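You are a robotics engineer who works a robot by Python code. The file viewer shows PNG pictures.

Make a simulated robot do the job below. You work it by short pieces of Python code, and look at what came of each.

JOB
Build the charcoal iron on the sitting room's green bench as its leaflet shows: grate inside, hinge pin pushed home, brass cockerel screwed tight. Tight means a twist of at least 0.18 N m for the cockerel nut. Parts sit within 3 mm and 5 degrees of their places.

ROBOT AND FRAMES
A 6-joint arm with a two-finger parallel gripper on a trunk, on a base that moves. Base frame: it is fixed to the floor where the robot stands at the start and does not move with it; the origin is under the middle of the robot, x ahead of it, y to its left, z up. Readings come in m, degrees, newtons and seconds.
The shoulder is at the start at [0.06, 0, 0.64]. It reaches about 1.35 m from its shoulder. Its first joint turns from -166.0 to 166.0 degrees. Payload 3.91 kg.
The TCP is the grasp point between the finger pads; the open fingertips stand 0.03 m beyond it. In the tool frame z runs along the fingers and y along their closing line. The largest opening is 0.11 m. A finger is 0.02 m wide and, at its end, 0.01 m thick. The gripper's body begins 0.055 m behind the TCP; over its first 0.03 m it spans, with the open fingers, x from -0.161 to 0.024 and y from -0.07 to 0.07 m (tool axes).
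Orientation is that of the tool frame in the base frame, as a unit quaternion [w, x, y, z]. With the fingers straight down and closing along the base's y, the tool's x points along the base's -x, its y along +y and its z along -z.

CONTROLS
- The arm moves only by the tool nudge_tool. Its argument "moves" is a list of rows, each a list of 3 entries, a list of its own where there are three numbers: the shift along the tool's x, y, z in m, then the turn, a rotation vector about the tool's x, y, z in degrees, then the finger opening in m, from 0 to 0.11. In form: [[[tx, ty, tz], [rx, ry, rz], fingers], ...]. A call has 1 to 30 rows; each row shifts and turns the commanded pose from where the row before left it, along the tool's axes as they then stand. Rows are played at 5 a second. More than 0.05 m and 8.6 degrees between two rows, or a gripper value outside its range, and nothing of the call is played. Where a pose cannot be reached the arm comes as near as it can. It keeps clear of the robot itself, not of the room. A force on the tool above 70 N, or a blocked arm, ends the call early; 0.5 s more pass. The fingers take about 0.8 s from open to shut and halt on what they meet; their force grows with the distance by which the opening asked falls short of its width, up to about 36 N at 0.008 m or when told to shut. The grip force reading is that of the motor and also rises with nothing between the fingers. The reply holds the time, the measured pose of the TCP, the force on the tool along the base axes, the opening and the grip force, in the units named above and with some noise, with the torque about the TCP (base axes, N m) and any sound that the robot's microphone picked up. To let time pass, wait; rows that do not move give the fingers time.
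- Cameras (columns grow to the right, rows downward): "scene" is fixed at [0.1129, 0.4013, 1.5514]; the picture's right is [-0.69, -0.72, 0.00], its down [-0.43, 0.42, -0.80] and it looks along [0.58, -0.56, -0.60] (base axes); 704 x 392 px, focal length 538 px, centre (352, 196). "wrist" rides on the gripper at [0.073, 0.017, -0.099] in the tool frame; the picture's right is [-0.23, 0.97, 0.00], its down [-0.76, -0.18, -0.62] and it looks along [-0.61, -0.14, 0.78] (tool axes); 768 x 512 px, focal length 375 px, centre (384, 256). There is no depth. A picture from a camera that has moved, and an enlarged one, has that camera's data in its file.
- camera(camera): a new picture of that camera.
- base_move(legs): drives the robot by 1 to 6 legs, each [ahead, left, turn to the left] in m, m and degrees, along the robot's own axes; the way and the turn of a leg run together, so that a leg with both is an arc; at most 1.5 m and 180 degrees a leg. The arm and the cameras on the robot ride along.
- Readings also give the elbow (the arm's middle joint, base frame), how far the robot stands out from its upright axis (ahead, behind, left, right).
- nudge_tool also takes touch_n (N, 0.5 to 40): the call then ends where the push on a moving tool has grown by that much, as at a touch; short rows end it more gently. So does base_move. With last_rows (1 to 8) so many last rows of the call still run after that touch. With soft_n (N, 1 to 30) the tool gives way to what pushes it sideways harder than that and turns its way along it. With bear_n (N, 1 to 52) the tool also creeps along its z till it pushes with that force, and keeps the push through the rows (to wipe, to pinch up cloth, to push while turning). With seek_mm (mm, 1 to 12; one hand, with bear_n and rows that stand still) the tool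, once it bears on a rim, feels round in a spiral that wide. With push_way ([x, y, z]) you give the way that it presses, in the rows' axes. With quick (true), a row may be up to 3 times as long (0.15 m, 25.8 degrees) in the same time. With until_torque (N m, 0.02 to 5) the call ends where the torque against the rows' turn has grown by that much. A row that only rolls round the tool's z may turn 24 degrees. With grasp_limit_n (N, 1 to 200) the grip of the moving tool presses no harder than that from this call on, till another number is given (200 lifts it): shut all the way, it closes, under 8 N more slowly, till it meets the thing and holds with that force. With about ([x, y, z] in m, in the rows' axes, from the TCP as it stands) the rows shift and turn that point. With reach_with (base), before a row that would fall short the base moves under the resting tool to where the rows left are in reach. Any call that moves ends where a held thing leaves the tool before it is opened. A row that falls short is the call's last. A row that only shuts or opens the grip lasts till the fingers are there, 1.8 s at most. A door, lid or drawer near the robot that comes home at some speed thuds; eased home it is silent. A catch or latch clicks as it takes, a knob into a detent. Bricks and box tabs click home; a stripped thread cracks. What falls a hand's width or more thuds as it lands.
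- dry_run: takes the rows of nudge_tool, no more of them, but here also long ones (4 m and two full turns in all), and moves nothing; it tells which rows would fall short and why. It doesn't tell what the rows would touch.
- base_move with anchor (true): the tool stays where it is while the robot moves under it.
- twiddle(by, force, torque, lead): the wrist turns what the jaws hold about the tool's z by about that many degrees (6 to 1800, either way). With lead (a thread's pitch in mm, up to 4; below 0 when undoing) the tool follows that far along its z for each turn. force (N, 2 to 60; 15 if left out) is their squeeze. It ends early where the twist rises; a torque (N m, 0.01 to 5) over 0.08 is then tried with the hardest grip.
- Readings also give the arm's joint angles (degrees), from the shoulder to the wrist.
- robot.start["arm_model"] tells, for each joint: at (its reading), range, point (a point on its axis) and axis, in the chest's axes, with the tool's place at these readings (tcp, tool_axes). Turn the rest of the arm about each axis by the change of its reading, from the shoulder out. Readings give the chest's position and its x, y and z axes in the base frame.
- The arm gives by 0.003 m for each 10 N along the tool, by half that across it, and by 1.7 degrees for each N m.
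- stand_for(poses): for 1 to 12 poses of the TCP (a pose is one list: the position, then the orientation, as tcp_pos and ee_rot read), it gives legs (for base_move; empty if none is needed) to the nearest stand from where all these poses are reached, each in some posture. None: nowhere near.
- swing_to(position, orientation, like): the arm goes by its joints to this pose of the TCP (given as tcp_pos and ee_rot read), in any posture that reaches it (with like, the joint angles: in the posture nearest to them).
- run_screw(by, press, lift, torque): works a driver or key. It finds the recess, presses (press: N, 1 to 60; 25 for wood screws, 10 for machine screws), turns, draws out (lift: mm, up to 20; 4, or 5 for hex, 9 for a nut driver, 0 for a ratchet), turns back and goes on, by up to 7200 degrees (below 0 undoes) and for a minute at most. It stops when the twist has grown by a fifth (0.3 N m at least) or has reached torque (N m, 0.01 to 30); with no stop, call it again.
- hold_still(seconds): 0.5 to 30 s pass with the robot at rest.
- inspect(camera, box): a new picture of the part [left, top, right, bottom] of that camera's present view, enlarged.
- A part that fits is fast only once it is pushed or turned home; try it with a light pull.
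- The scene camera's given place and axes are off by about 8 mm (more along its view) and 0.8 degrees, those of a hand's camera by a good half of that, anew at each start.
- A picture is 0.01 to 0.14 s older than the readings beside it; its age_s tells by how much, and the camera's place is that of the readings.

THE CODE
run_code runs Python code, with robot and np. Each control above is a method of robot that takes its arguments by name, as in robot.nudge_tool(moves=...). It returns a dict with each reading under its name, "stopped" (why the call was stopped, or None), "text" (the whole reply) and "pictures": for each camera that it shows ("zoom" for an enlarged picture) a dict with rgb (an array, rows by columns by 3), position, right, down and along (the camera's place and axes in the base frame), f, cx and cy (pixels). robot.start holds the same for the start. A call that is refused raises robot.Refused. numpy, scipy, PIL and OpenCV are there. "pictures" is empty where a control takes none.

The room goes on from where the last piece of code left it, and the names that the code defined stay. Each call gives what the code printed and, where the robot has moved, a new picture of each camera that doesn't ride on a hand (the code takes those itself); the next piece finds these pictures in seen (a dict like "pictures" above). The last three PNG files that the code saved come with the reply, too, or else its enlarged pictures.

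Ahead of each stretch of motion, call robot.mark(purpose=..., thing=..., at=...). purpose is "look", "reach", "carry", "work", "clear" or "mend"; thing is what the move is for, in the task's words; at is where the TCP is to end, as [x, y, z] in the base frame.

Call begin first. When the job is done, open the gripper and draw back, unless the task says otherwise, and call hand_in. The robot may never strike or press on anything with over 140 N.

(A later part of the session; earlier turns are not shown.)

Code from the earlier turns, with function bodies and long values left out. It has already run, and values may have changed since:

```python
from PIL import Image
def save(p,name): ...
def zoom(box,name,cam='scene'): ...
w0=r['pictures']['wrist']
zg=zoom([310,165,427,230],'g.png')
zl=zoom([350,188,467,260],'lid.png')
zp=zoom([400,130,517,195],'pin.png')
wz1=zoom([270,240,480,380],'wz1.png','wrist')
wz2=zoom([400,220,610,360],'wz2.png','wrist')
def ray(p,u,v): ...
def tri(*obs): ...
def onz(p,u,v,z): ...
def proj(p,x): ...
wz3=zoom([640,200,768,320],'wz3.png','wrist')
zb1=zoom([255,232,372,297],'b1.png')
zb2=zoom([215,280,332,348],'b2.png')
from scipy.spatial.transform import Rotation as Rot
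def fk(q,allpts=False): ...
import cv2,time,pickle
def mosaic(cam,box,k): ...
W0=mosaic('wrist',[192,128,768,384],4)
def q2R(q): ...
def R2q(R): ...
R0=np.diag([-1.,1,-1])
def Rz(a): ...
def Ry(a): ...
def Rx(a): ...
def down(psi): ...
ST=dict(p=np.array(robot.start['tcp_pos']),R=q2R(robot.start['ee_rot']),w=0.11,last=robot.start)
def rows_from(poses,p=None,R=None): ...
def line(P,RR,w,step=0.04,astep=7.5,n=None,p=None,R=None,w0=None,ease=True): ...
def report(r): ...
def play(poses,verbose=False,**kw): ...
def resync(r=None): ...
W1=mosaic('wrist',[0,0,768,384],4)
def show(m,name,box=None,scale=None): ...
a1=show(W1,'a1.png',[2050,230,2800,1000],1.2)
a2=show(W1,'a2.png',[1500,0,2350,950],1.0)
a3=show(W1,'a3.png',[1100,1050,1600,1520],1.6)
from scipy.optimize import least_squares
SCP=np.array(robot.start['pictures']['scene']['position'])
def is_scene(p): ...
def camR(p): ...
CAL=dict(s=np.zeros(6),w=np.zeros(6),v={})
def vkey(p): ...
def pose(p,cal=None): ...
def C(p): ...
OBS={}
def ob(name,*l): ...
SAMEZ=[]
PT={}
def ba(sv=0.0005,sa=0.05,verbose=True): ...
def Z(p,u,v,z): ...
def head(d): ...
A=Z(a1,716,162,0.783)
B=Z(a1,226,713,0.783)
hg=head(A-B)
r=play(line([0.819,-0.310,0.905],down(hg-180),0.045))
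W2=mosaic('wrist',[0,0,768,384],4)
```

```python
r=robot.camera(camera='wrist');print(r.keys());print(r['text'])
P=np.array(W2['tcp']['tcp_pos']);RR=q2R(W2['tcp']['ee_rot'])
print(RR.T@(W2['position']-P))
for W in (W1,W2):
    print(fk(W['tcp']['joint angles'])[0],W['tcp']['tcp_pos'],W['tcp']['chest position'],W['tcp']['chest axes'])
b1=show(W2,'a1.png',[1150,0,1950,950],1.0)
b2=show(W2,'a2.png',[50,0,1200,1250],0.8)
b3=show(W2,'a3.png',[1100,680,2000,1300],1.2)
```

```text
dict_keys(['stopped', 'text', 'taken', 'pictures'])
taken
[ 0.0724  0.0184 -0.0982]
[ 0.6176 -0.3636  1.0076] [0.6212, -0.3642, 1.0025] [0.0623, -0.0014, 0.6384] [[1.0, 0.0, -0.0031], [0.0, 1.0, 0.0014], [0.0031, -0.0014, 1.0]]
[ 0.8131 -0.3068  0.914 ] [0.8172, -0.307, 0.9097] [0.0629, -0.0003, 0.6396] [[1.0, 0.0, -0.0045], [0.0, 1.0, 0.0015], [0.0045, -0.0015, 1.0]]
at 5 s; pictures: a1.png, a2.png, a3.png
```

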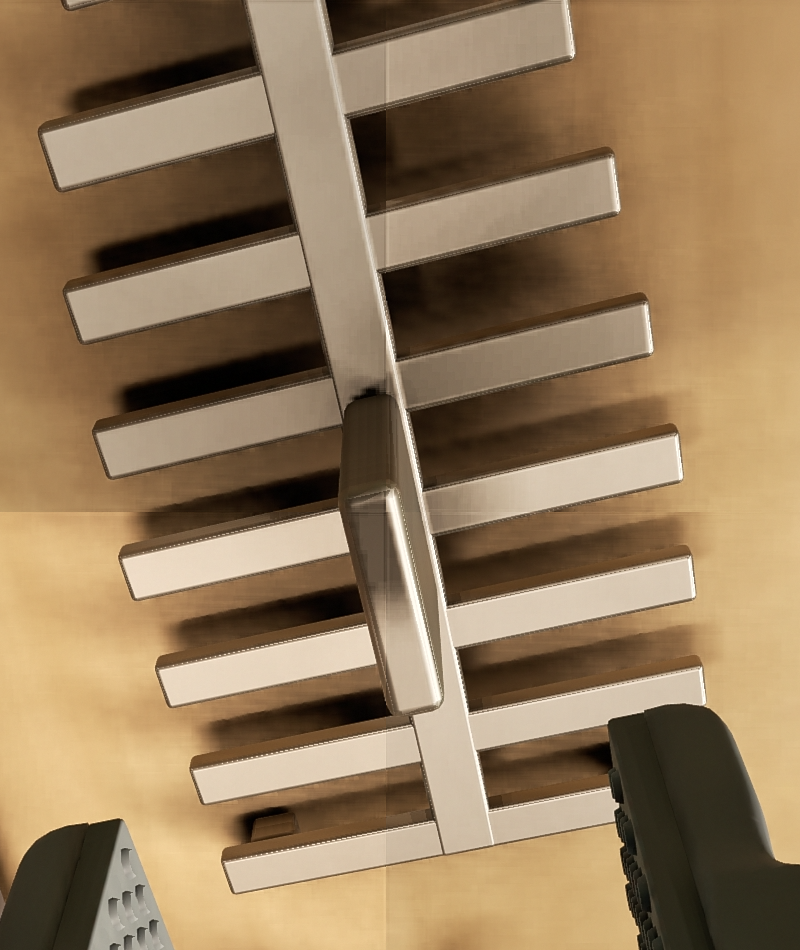

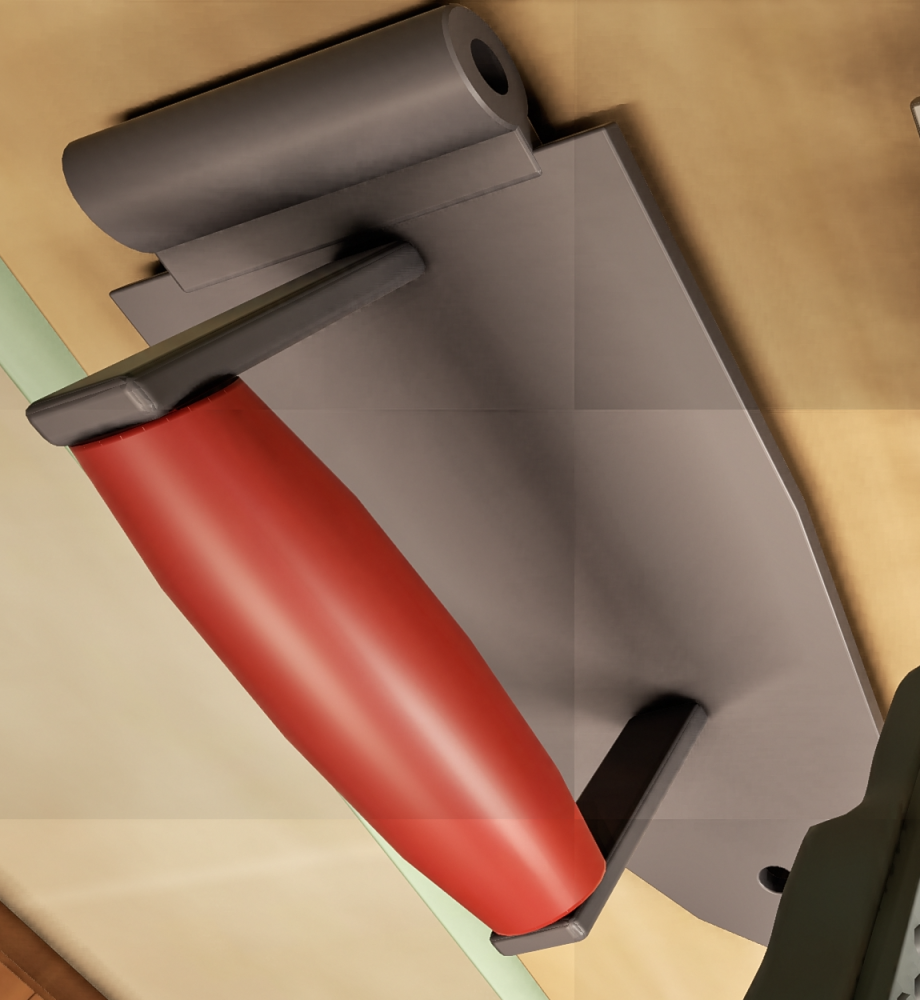

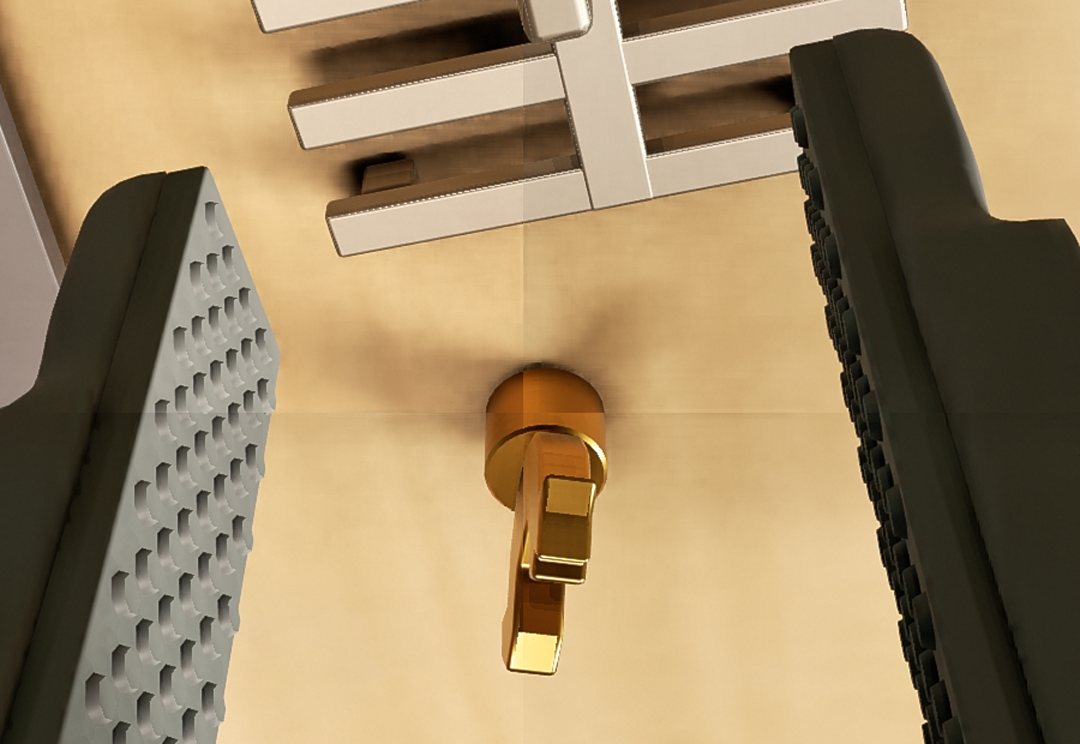

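```python
def pair(m,boxes,name,s):
    vs=[show(m,'tmp.png',b,s) for b in boxes];x=0
    for v in vs: v['cx']+=x;x+=v['rgb'].shape[1]
    h=max(v['rgb'].shape[0] for v in vs)
    Image.fromarray(np.hstack([np.pad(v['rgb'],((0,h-v['rgb'].shape[0]),(0,0),(0,0))) for v in vs])).save(name);return vs
def gam(name,g=0.55):
    a=np.array(Image.open(name))/255.;Image.fromarray((a**g*255).astype(np.uint8)).save(name)
f0=pair(W0,[[50,330,350,630],[1280,60,1580,360]],'a1.png',1.8);gam('a1.png')
f1=pair(W1,[[950,800,1250,1100],[1880,610,2180,910]],'a2.png',1.8);gam('a2.png')
f2=pair(W2,[[1120,760,1420,1060],[1690,650,1990,950]],'a3.png',1.8);gam('a3.png')
```

```text
at 5 s; pictures: a2.png, tmp.png, a3.png
```

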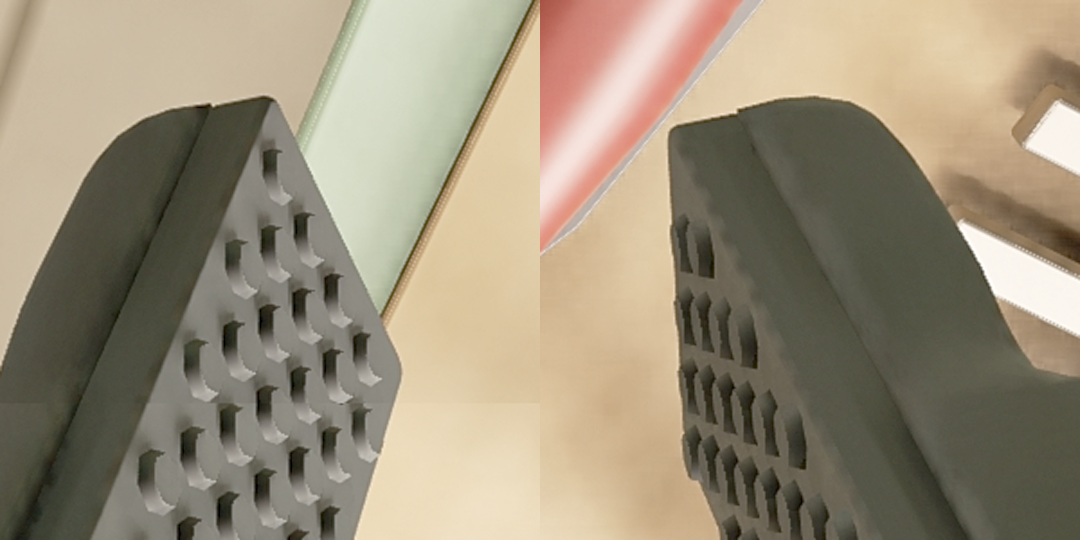

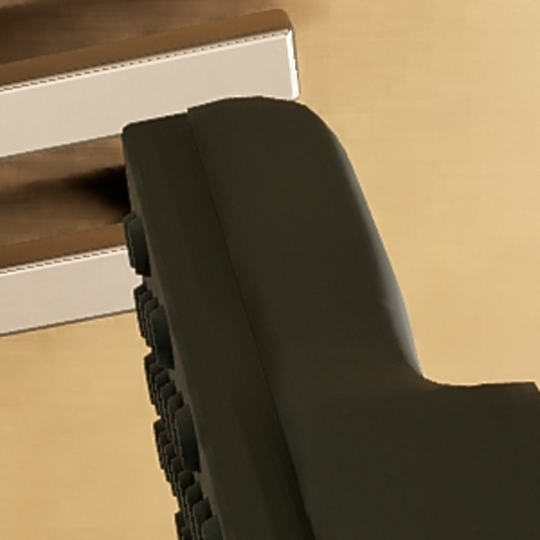

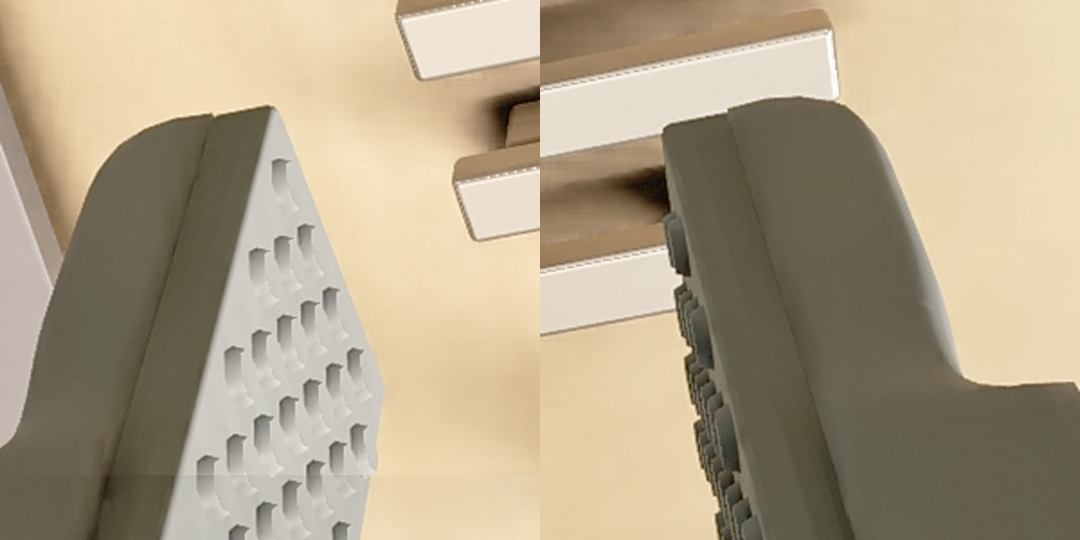

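```python
RCT=R0.T@camR(w0); OCT=np.array([0.0729,0.0171,-0.099])
def tool_of(p):
    R=camR(p)@RCT.T; return np.array(p['position'])-R@OCT,R
for W in (W1,W2):
    P,R=tool_of(W);print(P,W['tcp']['tcp_pos'],np.degrees(Rot.from_matrix(R@q2R(W['tcp']['ee_rot']).T).as_rotvec()),np.degrees(Rot.from_matrix(R@R0.T).as_rotvec()))
FING=[(f1[0],273,96,-1,0.0799),(f1[1],669,128,1,0.0799),(f2[0],274,105,-1,0.0449),(f2[1],663,129,1,0.0449)]
FING2=[(f1[0],404,371,-1,0.0799),(f2[0],385,388,-1,0.0449)]
def tray(p,u,v,c):
    d=RCT@Rot.from_rotvec(c[3:]).as_matrix()@np.array([(u-p['cx'])/p['f'],(v-p['cy'])/p['f'],1]);return OCT+RCT@c[:3],d/np.linalg.norm(d)
for p,u,v,s,w in FING+FING2:
    o,d=tray(p,u,v,np.zeros(6));print(s,w,o+d*(0.03-o[2])/d[2])
ob('lid_rf',(b2,612,123));ob('lid_rn',(b2,109,293))
ob('g_tab',(b1,391,600))
ob('g_sp_w',(b1,468,851),(zg,366,173))
ob('g_wn',(b1,233,894),(zg,454,206))
ob('g_sp7a',(a1,216,705),(b1,421,759))
ob('g_sp3a',(a1,492,379),(b1,311,288))
ob('g_sp3b',(a1,529,402),(b1,378,271))
ob('g_sp2b',(a1,612,309),(b1,345,118))
ob('g_3f',(a1,655,476),(b1,620,214))
ob('g_4f',(a1,583,563),(b1,653,354))
ob('lid_v1f',(a2,630,397),) ; OBS.pop('lid_v1f')
ob('lid_v3f',(a2,257,846),(b2,700,919))
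ob('lid_hf',(a2,712,193),(b2,541,175))
ob('lid_hn',(a2,385,12),(b2,186,291))
SAMEZ[0].append('lid_v3f')
SAMEZ.append(['g_sp_w','g_sp7a','g_sp3a','g_sp3b','g_sp2b'])
ba()
```

```text
[ 0.6206 -0.3636  1.0033] [0.6212, -0.3642, 1.0025] [-0.0337  0.0247  0.1742] [ -0.2749  -0.1057 -40.3206]
[ 0.8183 -0.3074  0.909 ] [0.8172, -0.307, 0.9097] [-0.051   0.071  -0.1543] [ -0.2154   0.1489 -78.7089]
-1 0.0799 [ 0.0042 -0.0439  0.03  ]
1 0.0799 [0.0039 0.0407 0.03  ]
-1 0.0449 [ 0.0042 -0.0258  0.03  ]
1 0.0449 [0.0038 0.0226 0.03  ]
-1 0.0799 [-0.0158 -0.044   0.03  ]
-1 0.0449 [-0.0158 -0.0258  0.03  ]
cost 4975.543380565571 dof 48
scene [ 14.9188 -28.6342  30.1087] [-2.5957  0.9257 -0.4699] wrist [-27.443    6.9483  45.0048] [ 5.5808  1.7976 -0.8491] sd [1.5597 2.4794 3.6566] [0.1466 0.1726 0.1883]
  view [ 0.303 -0.419  1.168] [3.34 1.56 2.7 ] [ 0.173 -0.39  -0.005]
  view [ 0.576 -0.303  1.102] [-5.98 -1.4  -3.01] [ 0.063  0.285 -0.54 ]
  view [ 0.821 -0.232  1.008] [2.59 0.03 0.18] [0.236 0.038 0.579]
lid_hole [ 0.6833 -0.4368  0.7501] sd [1.1 1.3 3.9] res [3.3  0.99 0.96]
lid_tip [ 0.6902 -0.4689  0.7503] sd [1.1 1.2 3.9] res [2.35 1.21 0.64]
lid_rn [ 0.6085 -0.3033  0.7487] sd [1.5 1.9 3.8] res [3.44 0.18 0.54]
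lid_rf [ 0.7006 -0.2773  0.746 ] sd [1.5 2.  3.8] res [1.63 3.   1.57]
board_c [ 0.6208 -0.6195  0.7492] sd [1.5 1.2 4.1] res [1.35 0.9 ]
holder [ 0.6882 -0.5669  0.7878] sd [1.1 1.  3.9] res [3.28 1.01 1.25]
pin_top [ 0.674  -0.539   0.8801] sd [2.2 3.5 4.8] res [1.45 0.35]
lug_n [ 0.6341 -0.1138  0.8077] sd [1.9 2.8 3.9] res [0.02 0.02]
rim_rn [ 0.6345 -0.1009  0.8017] sd [2.  2.8 3.9] res [0.11 0.09]
vent1 [ 0.631  -0.0859  0.7589] sd [2.  2.9 3.9] res [0.36 0.31]
vent3 [ 0.6323 -0.0457  0.7589] sd [2.2 3.1 3.9] res [0.6  0.57]
g_nf [ 0.8058 -0.2437  0.7427] sd [1.7 2.2 4. ] res [0.07 0.02]
g_tab [ 0.7987 -0.3265  0.7755] sd [1.3 1.8 3.9] res [1.88 1.   0.23]
g_sp_w [ 0.8135 -0.3848  0.7349] sd [1.2 1.6 3.9] res [0.59 2.88]
g_wn [ 0.7715 -0.392   0.738 ] sd [1.2 1.6 4. ] res [0.54 2.62]
g_sp7a [ 0.8042 -0.3665  0.7342] sd [1.3 1.7 3.9] res [2.24 0.94]
g_sp3a [ 0.7875 -0.2931  0.7354] sd [1.4 2.  3.9] res [0.44 0.19]
g_sp3b [ 0.7971 -0.291   0.7351] sd [1.4 2.  3.9] res [0.1  0.04]
g_sp2b [ 0.7927 -0.272   0.7357] sd [1.5 2.1 3.9] res [1.03 0.37]
g_3f [ 0.8323 -0.2836  0.7307] sd [1.5 2.1 4. ] res [0.15 0.06]
g_4f [ 0.8392 -0.3024  0.7286] sd [1.5 2.  4. ] res [1.   0.42]
lid_v3f [ 0.6937 -0.4326  0.759 ] sd [1.1 1.3 3.9] res [9.46 5.5 ]
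lid_hf [ 0.6867 -0.2845  0.7427] sd [1.5 2.  3.8] res [0.25 0.13]
lid_hn [ 0.6171 -0.3031  0.7414] sd [1.5 1.9 3.9] res [1.29 0.81]
at 5 s; pictures: none, as the robot has not moved
```

```python
OBS.pop('lid_v3f');SAMEZ[0].remove('lid_v3f')
ob('lid_v3n',(a2,68,772),(b2,700,919));SAMEZ[0].append('lid_v3n')
FO=[(p,u,v,s,w,1) for p,u,v,s,w in FING]+[(p,u,v,s,w,-1) for p,u,v,s,w in FING2]
def ba(sv=0.0004,sa=0.05,verbose=True):
    names=[n for n in OBS if len({vkey(o[0]) for o in OBS[n]})>=2]
    keys=sorted({vkey(o[0]) for n in names for o in OBS[n] if not is_scene(o[0])})
    X0=[tri(*[(C(p),u,v) for p,u,v in OBS[n]])[0] for n in names]
    nk=len(keys);NB=16
    pre=[(i,is_scene(p),keys.index(vkey(p)) if not is_scene(p) else -1,np.array(p['position'],float),camR(p),(u-p['cx'])/p['f'],(v-p['cy'])/p['f']) for i,n in enumerate(names) for p,u,v in OBS[n]]
    I=np.array([a[0] for a in pre]);Sx=np.array([a[1] for a in pre]);K=np.array([a[2] for a in pre]);O=np.array([a[3] for a in pre]);RR=np.array([a[4] for a in pre]);UV=np.array([a[5:] for a in pre])
    sig=np.where(Sx,1.3/3240,1.5/1500)[:,None]
    FUV=np.array([[(u-p['cx'])/p['f'],(v-p['cy'])/p['f']] for p,u,v,s,w,sx in FO]);FS=np.array([a[3:] for a in FO])
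    def f(x,raw=False):
        s,w=x[:6],x[6:12];g=x[12:16];V=np.vstack([x[NB:NB+6*nk].reshape(nk,6),np.zeros((1,6))]);X=x[NB+6*nk:].reshape(-1,3)
        c=np.where(Sx[:,None],s,w);d=V[K]
        o=O+np.einsum('nij,nj->ni',RR,c[:,:3])+d[:,:3]
        R=Rot.from_rotvec(d[:,3:]).as_matrix()@RR@Rot.from_rotvec(c[:,3:]).as_matrix()
        y=np.einsum('nji,nj->ni',R,X[I]-o);e=y[:,:2]/y[:,2:]-UV
        if raw: return e*y[:,2:]*1000
        Fp=np.c_[FS[:,2]*(0.01+g[0])+g[3],FS[:,0]*(FS[:,1]/2+0.001+g[1]),np.full(len(FS),0.03+g[2])]
        yf=(Fp-(OCT+RCT@w[:3]))@(RCT@Rot.from_rotvec(w[3:]).as_matrix())
        res=[(e/sig).ravel(),((yf[:,:2]/yf[:,2:]-FUV)/0.0012).ravel(),g/np.array([.001,.001,.001,.0003]),s/np.r_[.006,.006,.012,[np.radians(.6)]*3],w/np.r_[.003,.003,.006,[np.radians(.35)]*3],(V[:nk]/np.r_[[sv]*3,[np.radians(sa)]*3]).ravel()]
        for gg in SAMEZ:
            z=np.array([X[names.index(n)][2] for n in gg if n in names])
            if len(z)>1: res.append((z-z.mean())/0.0003)
        return np.concatenate(res)
    x0=np.r_[CAL['s'],CAL['w'],np.zeros(4+6*nk),np.ravel(X0)]
    sol=least_squares(f,x0,x_scale=0.001)
    x=sol.x;CAL['s']=x[:6];CAL['w']=x[6:12];CAL['v']={k:x[NB+6*i:NB+6+6*i] for i,k in enumerate(keys)}
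    cov=np.linalg.inv(sol.jac.T@sol.jac);sd=np.sqrt(np.diag(cov))
    e=f(x,True)
    print('cost',round(2*sol.cost,1),'dof',len(sol.fun)-len(x),'finger',x[12:16]*1000)
    print('scene',(x[:3]*1000).round(1),np.degrees(x[3:6]).round(2),'wrist',(x[6:9]*1000).round(1),np.degrees(x[9:12]).round(2),'sd',(sd[6:9]*1000).round(1),np.degrees(sd[9:12]).round(2))
    for k in keys: print('  view',np.array(k[:3]),(CAL['v'][k][:3]*1000).round(2),np.degrees(CAL['v'][k][3:]).round(3))
    for i,n in enumerate(names):
        j=NB+6*nk+3*i;PT[n]=x[j:j+3];rs=np.linalg.norm(e[I==i],axis=1)
        if verbose is True or rs.max()>0.9 or (verbose and any(n.startswith(a) for a in verbose)): print(n,PT[n],'sd',(sd[j:j+3]*1000).round(1),'res',rs.round(2))
CAL=dict(s=np.zeros(6),w=np.zeros(6),v={})
ba()
```

```text
cost 53.6 dof 60 finger [-0.4544 -0.1392 -0.4546 -0.0859]
scene [ 1.7  6.4 -5.3] [0.59 0.27 0.87] wrist [-1.3 -4.6  1.2] [0.15 0.58 0.06] sd [0.3 0.7 1.3] [0.13 0.1  0.11]
  view [ 0.303 -0.419  1.168] [ 0.04 -0.01  0.31] [ 0.003 -0.037 -0.013]
  view [ 0.576 -0.303  1.102] [ 0.2  -0.19 -0.06] [ 0.006 -0.013 -0.033]
  view [ 0.821 -0.232  1.008] [-0.22  0.19 -0.23] [0.038 0.007 0.029]
lid_hole [ 0.7125 -0.4265  0.776 ] sd [0.6 0.7 1.4] res [0.17 0.15 0.06]
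lid_tip [ 0.7207 -0.4618  0.776 ] sd [0.7 0.7 1.4] res [0.52 0.4  0.27]
lid_rn [ 0.6258 -0.2842  0.7761] sd [0.8 0.7 1.4] res [0.12 0.95 0.12]
lid_rf [ 0.7238 -0.2602  0.7756] sd [0.6 0.7 1.4] res [0.61 0.21 0.22]
board_c [ 0.6514 -0.6281  0.7653] sd [1.4 1.3 2.1] res [0.25 0.26]
holder [ 0.7184 -0.5693  0.8156] sd [0.9 0.9 1.6] res [0.41 0.5  0.25]
pin_top [ 0.7183 -0.5691  0.8844] sd [3.2 5.5 4.5] res [0.41 0.19]
lug_n [ 0.649  -0.0892  0.8387] sd [1.  1.1 1.6] res [0.05 0.06]
rim_rn [ 0.6499 -0.0764  0.8324] sd [1.  1.1 1.6] res [0.09 0.1 ]
vent1 [ 0.6499 -0.0627  0.7881] sd [1.  1.1 1.7] res [0.26 0.22]
vent3 [ 0.6513 -0.0223  0.7879] sd [1.  1.2 1.7] res [0.2  0.35]
g_nf [ 0.8314 -0.2279  0.7786] sd [0.9 0.8 1.7] res [0.13 0.05]
g_tab [ 0.8192 -0.3069  0.8179] sd [0.5 0.7 1.5] res [0.37 0.31 0.17]
g_sp_w [ 0.8316 -0.3684  0.7801] sd [0.5 0.8 1.6] res [0.19 0.72]
g_wn [ 0.79   -0.3751  0.7819] sd [0.5 0.9 1.7] res [0.16 0.6 ]
g_sp7a [ 0.8238 -0.3501  0.7805] sd [0.5 0.7 1.6] res [0.83 0.32]
g_sp3a [ 0.809  -0.2777  0.78  ] sd [0.5 0.7 1.5] res [0.28 0.09]
g_sp3b [ 0.8183 -0.2759  0.7799] sd [0.5 0.7 1.6] res [0.26 0.1 ]
g_sp2b [ 0.8146 -0.2577  0.78  ] sd [0.5 0.8 1.6] res [0.24 0.07]
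g_3f [ 0.851  -0.2698  0.7791] sd [0.6 0.8 1.7] res [0.12 0.04]
g_4f [ 0.8569 -0.2877  0.7789] sd [0.6 0.8 1.7] res [0.09 0.03]
lid_hf [ 0.7104 -0.267   0.7775] sd [0.6 0.7 1.4] res [0.2 0.1]
lid_hn [ 0.6402 -0.2839  0.7769] sd [0.6 0.7 1.4] res [0.12 0.08]
lid_v3n [ 0.6887 -0.4393  0.7759] sd [0.5 0.7 1.4] res [0.14 0.12]
at 5 s; pictures: none, as the robot has not moved
```

```python
def sync(pr=True):
    p=robot.camera(camera='wrist')['pictures']['wrist'];P,R=tool_of(p)
    if pr: print('true',P,'off cmd mm',((P-ST['p'])*1000).round(1),'rot',np.degrees(Rot.from_matrix(R@ST['R'].T).as_rotvec()).round(2))
    ST['p'],ST['R']=P,R;ST['pic']=p;return P,R
sync()
G=np.array([0.8193,-0.3069,0.818]);RG=down(-78.55)
r=play(line(G,RG,0.022,step=0.025))
sync()
save(ST['pic'],'a1.png')
```

```text
true [ 0.8183 -0.3074  0.909 ] off cmd mm [-0.7  2.6  4. ] rot [-0.07  0.23  0.01]
t 6.7 tcp [ 0.8198 -0.3077  0.8174] err mm [ 0.5 -0.8 -0.6] rot err [ 0.27 -0.22 -0.  ] F [-0.6, 0.4, -0.5] T [0.02, 0.01, 0.01] w 0.0221 g 0.1 q [22.1, 23.9, 0.0, 85.2, 0.3, 70.4, 56.3] stopped None
true [ 0.8219 -0.3085  0.8165] off cmd mm [ 2.6 -1.6 -1.5] rot [ 0.24 -0.33 -0.04]
at 7 s; pictures: scene, a1.png
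```

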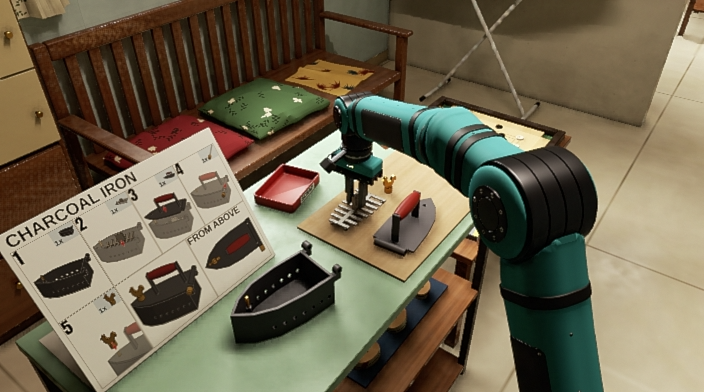

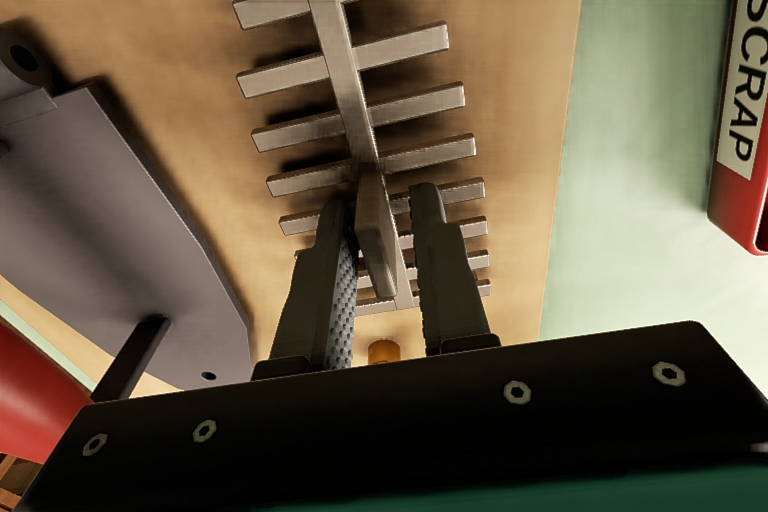

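```python
W3=mosaic('wrist',[0,0,576,384],4)
print(W3['position'],W3['spread'],ST['pic']['position'],ST['pic']['age_s'],tool_of(W3)[0])
def marks(v,names,name):
    im=v['rgb'].copy()
    for n in names:
        x=PT[n] if isinstance(n,str) else n
        u=proj(C(v),x);cv2.drawMarker(im,(int(round(u[0])),int(round(u[1]))),(0,255,0),cv2.MARKER_CROSS,14,1)
        if isinstance(n,str): print(n,u.round(1))
    Image.fromarray(im).save(name)
c1=show(W3,'a1.png',[880,0,2030,1300],0.85)
marks(c1,['g_sp3a','g_sp3b','g_sp2b','g_3f','g_4f','g_tab'],'a1.png')
c2=show(W3,'a2.png',[0,0,1100,1536],0.7)
marks(c2,['lid_rf','lid_hf','lid_hole'],'a2.png')
```

```text
[ 0.8237 -0.2341  0.9158] [0. 0. 0.] [ 0.8237 -0.2341  0.9158] 0.04 [ 0.8219 -0.3085  0.8165]
g_sp3a [421.4 441.9]
g_sp3b [509.6 422. ]
g_sp2b [461.  230.1]
g_3f [831.2 349.7]
g_4f [867.6 517.4]
g_tab [528.2 887.1]
lid_rf [241.3 225.8]
lid_hf [150.9 292.9]
lid_hole [ 581.6 1050.3]
at 7 s; pictures: a1.png, a2.png
```

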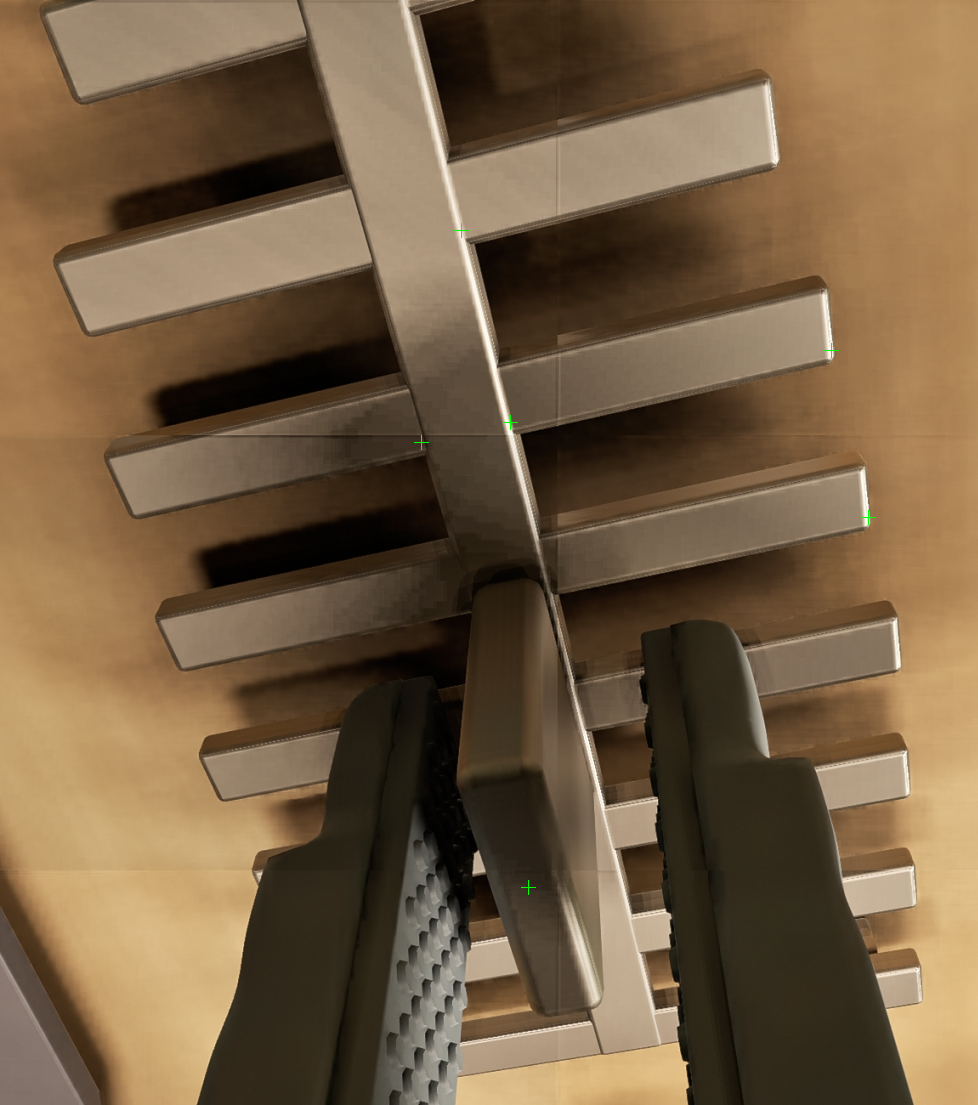

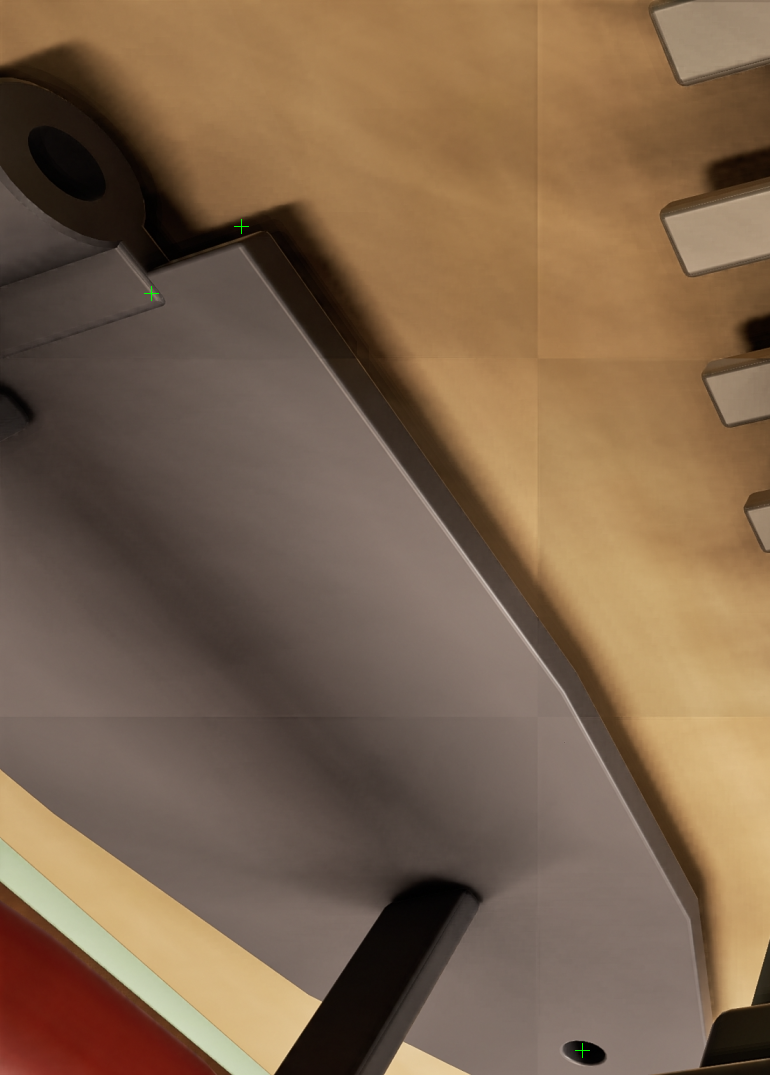

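```python
ob('g_sp3a',(c1,425,456));ob('g_sp3b',(c1,517,433));ob('g_sp2b',(c1,468,241));ob('g_3f',(c1,834,361));ob('g_4f',(c1,871,527))
ob('lid_rf',(c2,243,246));ob('lid_hf',(c2,165,304));ob('lid_hole',(c2,584,1052));ob('g_sp_w',(c1,632,1049))
ba(verbose=['g_tab','g_sp','lid_hole','lug'])
G=np.array([*PT['g_tab'][:2],ST['p'][2]])
print(G)
r=play([(G,RG,0.012),(G,RG,0.0),(G,RG,0.0)])
sync()
W4=mosaic('wrist',[192,0,576,384],4)
c3=show(W4,'a1.png',[112,0,1262,1300],0.85)
```

```text
cost 104.4 dof 78 finger [-0.4059 -0.0664 -0.4474 -0.0437]
scene [ 0.5  5.  -4. ] [0.55 0.35 0.74] wrist [-1.1 -5.1  0.8] [-0.05  0.51  0.04] sd [0.3 0.7 1.3] [0.1  0.09 0.1 ]
  view [ 0.303 -0.419  1.168] [-0.07  0.03  0.14] [ 0.013 -0.004 -0.014]
  view [ 0.576 -0.303  1.102] [ 0.24 -0.34 -0.21] [-0.005 -0.004 -0.023]
  view [ 0.821 -0.232  1.008] [ 0.04 -0.22  0.03] [0.026 0.011 0.08 ]
  view [ 0.824 -0.234  0.916] [-0.2   0.52  0.06] [-0.021 -0.01  -0.058]
lid_hole [ 0.7123 -0.4268  0.7768] sd [0.4 0.6 1.3] res [0.3  0.4  0.29 0.23]
lid_rf [ 0.7236 -0.2612  0.7766] sd [0.4 0.6 1.3] res [0.71 0.36 0.96 0.35]
lug_n [ 0.649  -0.0899  0.8392] sd [0.9 1.  1.5] res [0.12 0.13]
g_tab [ 0.8194 -0.3076  0.8179] sd [0.4 0.7 1.4] res [0.57 0.24 0.17]
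g_sp_w [ 0.8318 -0.3693  0.7797] sd [0.4 0.8 1.4] res [0.43 0.6  0.21]
g_sp7a [ 0.824  -0.351   0.7803] sd [0.4 0.7 1.4] res [0.97 0.4 ]
g_sp3a [ 0.8091 -0.2785  0.7798] sd [0.3 0.7 1.4] res [0.25 0.23 0.11]
g_sp3b [ 0.8187 -0.2766  0.7796] sd [0.3 0.7 1.4] res [0.3  0.15 0.1 ]
g_sp2b [ 0.8149 -0.2582  0.7795] sd [0.4 0.7 1.4] res [0.31 0.21 0.13]
[ 0.8194 -0.3076  0.8165]
t 7.7 tcp [ 0.8173 -0.3076  0.8178] err mm [-2.1395  0.0159  1.3227] rot err [-0.18  0.15 -0.  ] F [-0.5, 0.6, -0.3] T [0.09, 0.02, 0.01] w 0.0077 g 35.7 q [22.1, 23.6, 0.0, 85.7, -0.1, 70.5, 56.5] stopped None
true [ 0.8181 -0.3074  0.815 ] off cmd mm [-1.3  0.3 -1.5] rot [-0.01  0.17 -0.01]
at 8 s; pictures: scene, a1.png
```

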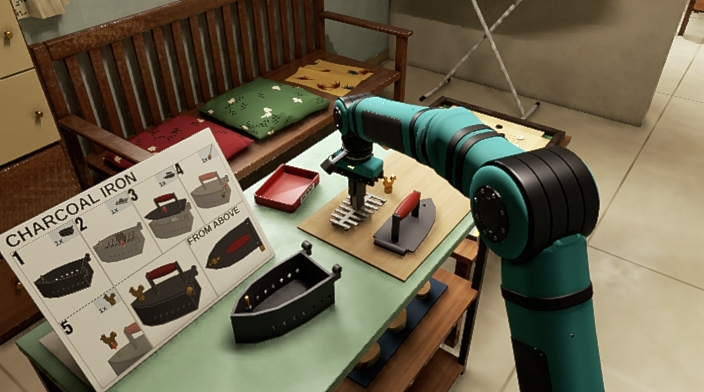

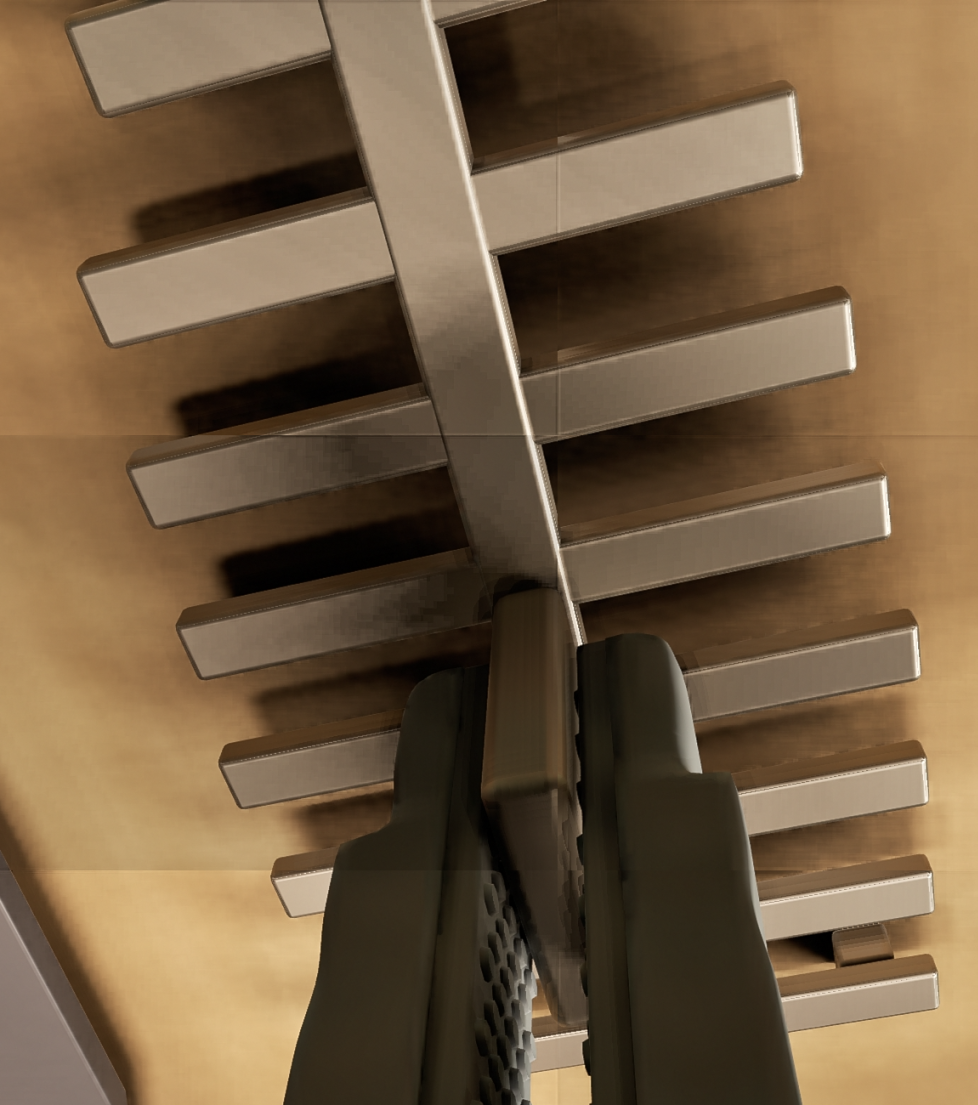

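```python
ba(sv=0.0008,sa=0.1,verbose=['lug','rim','g_tab','vent'])
zr=PT['rim_rn'][2]
pts=dict(rn=(zb1,476,266),rf=(zb1,276,108),in_rn=(zb1,455,263),in_rf=(zb1,276,122),tip=(zb2,103,208),in_tip=(zb2,123,194),n3=(zb2,238,203),n2=(zb2,378,164),n1=(zb2,529,84),f3=(zb2,138,112),f2=(zb2,217,21),f1=(zb1,107,209))
BP={k:Z(*v,zr) for k,v in pts.items()}
O=(BP['rn']+BP['rf'])/2;ex=BP['tip']-O;ex/=np.linalg.norm(ex);ey=np.cross([0,0,1],ex)
print(O,head(ex),head(BP['rn']-BP['rf'])-90)
for k,p in BP.items(): print(k,p,np.array([(p-O)@ex,(p-O)@ey])*1000)
# stud on the centre plane
def onplane(p,u,v,O,n):
    o,d=ray(C(p),u,v);return o+d*((O-o)@n)/(d@n)
for nm,uv in dict(stud_top=(197,101),stud_base=(207,158),tipbot=(134,368)).items():
    s=onplane(zb2,*uv,O,ey);print(nm,s,(s-O)@ex)
# grate bars
zg_=PT['g_sp3a'][2];gO=PT['g_sp_w'];gx=Rz(101.45)@[1,0,0];gy=np.cross([0,0,1],gx)
for nm,(p,u,v) in dict(b8n=(b1,233,894),b7n=(b1,203,805),b6n=(b1,170,707),b5n=(b1,135,600),b4n=(b1,110,479),b3n=(b1,83,344),b2n=(b1,61,191),b6f=(b1,696,599),b5f=(b1,684,481),b4f=(b1,653,354),b3f=(b1,620,214),b2f=(b1,576,59),b1f=(a1,824,227),b1n=(a1,607,80),spn=(a1,716,162)).items():
    s=Z(p,u,v,zg_);print(nm,np.array([(s-gO)@gx,(s-gO)@gy]).round(4)*1000)
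print('tab',(PT['g_tab']-gO)@gx)
zl2=zoom([88,208,155,268],'a1.png')
```

```text
cost 92.7 dof 78 finger [-0.4012 -0.0752 -0.429  -0.0537]
scene [ 1.6  4.1 -3.2] [0.5  0.3  0.73] wrist [-1.2 -4.9  0.8] [0.03 0.53 0.  ] sd [0.4 0.7 1.3] [0.12 0.13 0.11]
  view [ 0.303 -0.419  1.168] [-0.05  0.02  0.43] [ 0.034 -0.032 -0.048]
  view [ 0.576 -0.303  1.102] [ 0.52 -0.59 -0.42] [ 0.018 -0.008 -0.021]
  view [ 0.821 -0.232  1.008] [-0.07 -0.39  0.08] [0.103 0.023 0.122]
  view [ 0.824 -0.234  0.916] [-0.34  0.94 -0.05] [-0.097 -0.023 -0.085]
lug_n [ 0.6486 -0.0899  0.8396] sd [1.  1.1 1.7] res [0.11 0.12]
rim_rn [ 0.6495 -0.0772  0.8333] sd [1.  1.1 1.7] res [0.05 0.06]
vent1 [ 0.6494 -0.0636  0.789 ] sd [1.  1.2 1.8] res [0.24 0.2 ]
vent3 [ 0.6509 -0.0233  0.7888] sd [1.1 1.3 1.8] res [0.16 0.3 ]
g_tab [ 0.8193 -0.3074  0.8178] sd [0.6 0.8 1.5] res [0.54 0.21 0.16]
g_sp7a [ 0.824  -0.3507  0.7802] sd [0.6 0.9 1.6] res [0.91 0.37]
[ 0.6994 -0.0789  0.8333] 88.15252967233342 88.01304840574889
rn [ 0.6494 -0.0771  0.8333] [ 0.1218 50.0217]
rf [ 0.7494 -0.0806  0.8333] [ -0.1218 -50.0217]
in_rn [ 0.655  -0.0734  0.8333] [ 4.0188 44.5585]
in_rf [ 0.7442 -0.0762  0.8333] [  4.1311 -44.6639]
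tip [0.7057 0.1159 0.8333] [194.8754   0.    ]
in_tip [0.706  0.1085 0.8333] [187.4858  -0.5598]
n3 [0.6786 0.0861 0.8333] [164.1948  26.1206]
n2 [0.661  0.0467 0.8333] [124.2881  42.4582]
n1 [ 0.6535 -0.0072  0.8333] [70.1479 48.1804]
f3 [0.7304 0.0861 0.8333] [165.8849 -25.6475]
f2 [0.745  0.0456 0.8333] [125.8584 -41.5309]
f1 [ 0.751  -0.0118  0.8333] [ 68.7313 -49.3688]
stud_top [0.7045 0.0795 0.8528] 0.15847231327152048
stud_base [0.7045 0.0795 0.8276] 0.15850431260973397
tipbot [0.7057 0.1167 0.7595] 0.19567225631480795
b8n [ 0.2 42.8]
b7n [18.8 42.6]
b6n [37.6 42.5]
b5n [56.3 42.2]
b4n [74.9 39.8]
b3n [93.6 37.2]
b2n [112.3  33.5]
b6f [ 37.  -43.3]
b5f [ 55.7 -43.3]
b4f [ 74.5 -40.8]
b3f [ 93.2 -38.5]
b2f [111.9 -35.2]
b1f [137.8 -26.4]
b1n [138.5  26.4]
spn [137.2  -0.6]
tab 0.06278873521656982
at 8 s; pictures: a1.png
```

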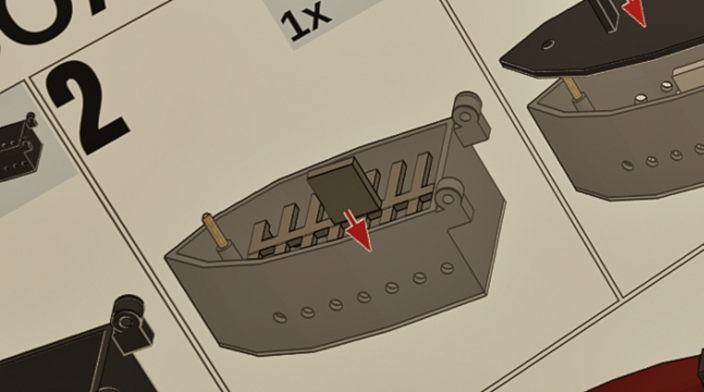

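```python
def curve(ctrl,RR,w,step=0.04,astep=7.5,rot_span=(0,1),w_span=(0,1),slow_start=True):
    # Bezier from the present pose through control points; turn and fingers change on the way
    c=np.array([ST['p']]+[np.array(x,float) for x in ctrl]);t=np.linspace(0,1,400)
    from math import comb
    n=len(c)-1;B=sum(comb(n,i)*(t**i*(1-t)**(n-i))[:,None]*c[i] for i in range(n+1))
    L=np.r_[0,np.cumsum(np.linalg.norm(np.diff(B,axis=0),axis=1))];u=L/L[-1]
    rv=Rot.from_matrix(ST['R'].T@RR).as_rotvec() if not isinstance(RR,tuple) else RR[0]
    ang=np.degrees(np.linalg.norm(rv))
    fr=np.clip((u-rot_span[0])/(rot_span[1]-rot_span[0]),0,1);fw=np.clip((u-w_span[0])/(w_span[1]-w_span[0]),0,1)
    cost=np.r_[0,np.cumsum(np.maximum(np.diff(L)/step,np.diff(fr)*ang/astep))]
    m=int(np.ceil(cost[-1]));inc=np.r_[0.5,np.ones(max(m-1,0)),0.5];s=np.cumsum(inc)/inc.sum()*cost[-1]
    out=[]
    for a in s:
        P=np.array([np.interp(a,cost,B[:,k]) for k in range(3)])
        out.append((P,ST['R']@Rot.from_rotvec(rv*np.interp(a,cost,fr)).as_matrix(),ST['w']+(w-ST['w'])*np.interp(a,cost,fw)))
    return out
def pnp(obs,model,x0=None,free=(0,1,2,3,4,5)):
    # rigid correction T (rotvec about centroid, shift) taking model points to where this view sees them
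    M=np.array(model);c=M.mean(0)
    def f(y):
        x=np.zeros(6);x[list(free)]=y;X=(M-c)@Rot.from_rotvec(x[3:]).as_matrix().T+c+x[:3]
        return np.concatenate([(proj(C(p),Xi)-[u,v])/p['f']*1500 for (p,u,v),Xi in zip(obs,X)])
    s=least_squares(f,np.zeros(len(free)),x_scale=0.001);x=np.zeros(6);x[list(free)]=s.x
    print('pnp shift mm',(x[:3]*1000).round(2),'rot',np.degrees(x[3:]).round(2),'rms px',np.sqrt(np.mean(s.fun**2)).round(2))
    Rm=Rot.from_rotvec(x[3:]).as_matrix();return lambda P:(np.array(P)-c)@Rm.T+c+x[:3],Rm
T,Rm=pnp([(c3,447,466),(c3,539,444),(c3,492,253),(c3,856,373),(c3,891,537)],[PT[k] for k in ('g_sp3a','g_sp3b','g_sp2b','g_3f','g_4f')],free=(0,1,2,5))
P4,R4=tool_of(W4);tab_t=R4.T@(T(PT['g_tab'])-P4);print('tab in tool',tab_t*1000,'grate axis in tool',head(R4.T@Rm@gx))
ST['p']=G.copy();ST['R']=RG
tgt=O+ex*0.070;H=np.array([tgt[0],tgt[1],0.915]);RB=down(head(ex)-180)
robot.mark(purpose='carry',thing='grate',at=[float(tgt[0]),float(tgt[1]),0.817])
ps=curve([G+[0,0,0.12],G+[-0.01,0.02,0.13],H+[0.02,-0.08,0.02],H],RB,0.0,rot_span=(0.2,0.95))
for p in ps: print(p[0],end=' ')
r=play(ps)
W5=mosaic('wrist',[0,0,768,384],4);print(tool_of(W5)[0])
v=show(W5,'W5.png')
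```

```text
pnp shift mm [-1.54 -0.7  -1.25] rot [0.   0.   0.11] rms px 0.79
tab in tool [-0.7385 -0.4027 -1.5758] grate axis in tool -0.12037773054627321
[ 0.8193 -0.3074  0.8347] [ 0.8177 -0.3039  0.8709] [ 0.8113 -0.2897  0.9034] [ 0.799  -0.2618  0.9227] [ 0.7849 -0.2292  0.9307] [ 0.7708 -0.1957  0.9334] [ 0.7569 -0.162   0.9333] [ 0.7434 -0.1282  0.9316] [ 0.7303 -0.0943  0.9286] [ 0.7178 -0.0603  0.9244] [ 0.7065 -0.0261  0.9188] [ 0.7017 -0.0089  0.915 ] t 11.1 tcp [ 0.6987 -0.0059  0.9123] err mm [-2.992   3.0172 -2.7   ] rot err [-0.32  0.01 -0.01] F [0.4, 0.4, -2.6] T [-0.01, 0.04, 0.01] w 0.0077 g 35.5 q [0.5, 4.8, 0.0, 101.2, -0.4, 73.8, 91.5] stopped None
[ 0.6996 -0.0065  0.9112]
at 11 s; pictures: scene, W5.png
```

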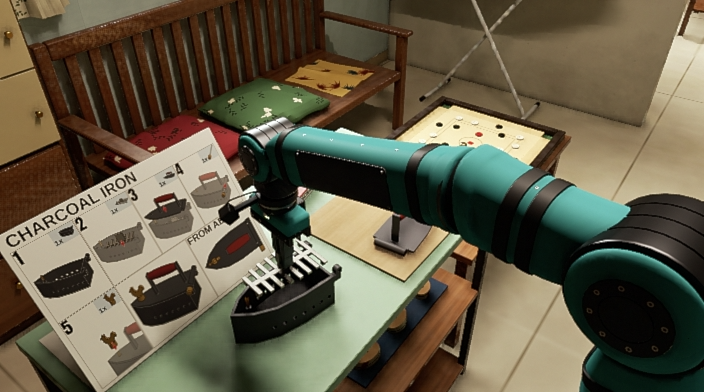

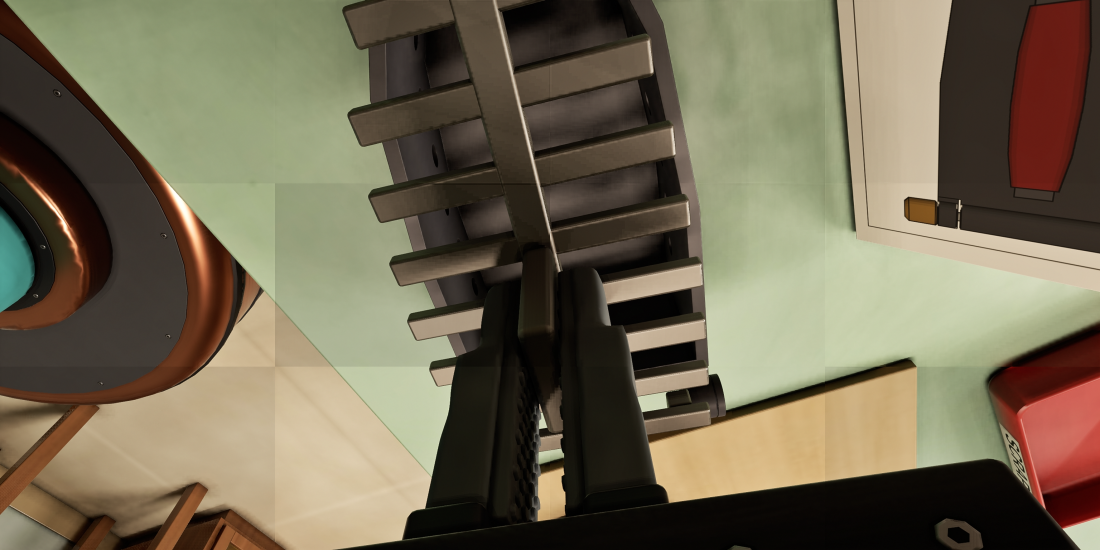

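```python
def overlay(v,polys,name,g=0.7,col=(0,255,0)):
    im=((v['rgb']/255.)**g*255).astype(np.uint8).copy()
    for poly in polys:
        U=np.array([proj(C(v),x) for x in poly])
        if len(U)==1: cv2.drawMarker(im,tuple(int(round(a)) for a in U[0]),col,cv2.MARKER_CROSS,14,1)
        else: cv2.polylines(im,[np.round(U*16).astype(np.int32)],False,col,1,cv2.LINE_AA,4)
    Image.fromarray(im).save(name)
def B(s,l,z): return np.array([*(O+ex*s/1000+ey*l/1000)[:2],z])
hull=[(0,50),(69.5,48.8),(125,42),(165,26),(195,0),(165,-26),(125,-42),(69.5,-48.8),(0,-50),(0,50)]
d1=show(W5,'a1.png',[900,0,2150,1300],0.85)
overlay(d1,[[B(s,l,zr)] for s,l in hull],'a1.png',0.6)
d2=zoom([228,232,345,320],'a2.png')
```

```text
at 11 s; pictures: a1.png, a2.png
```

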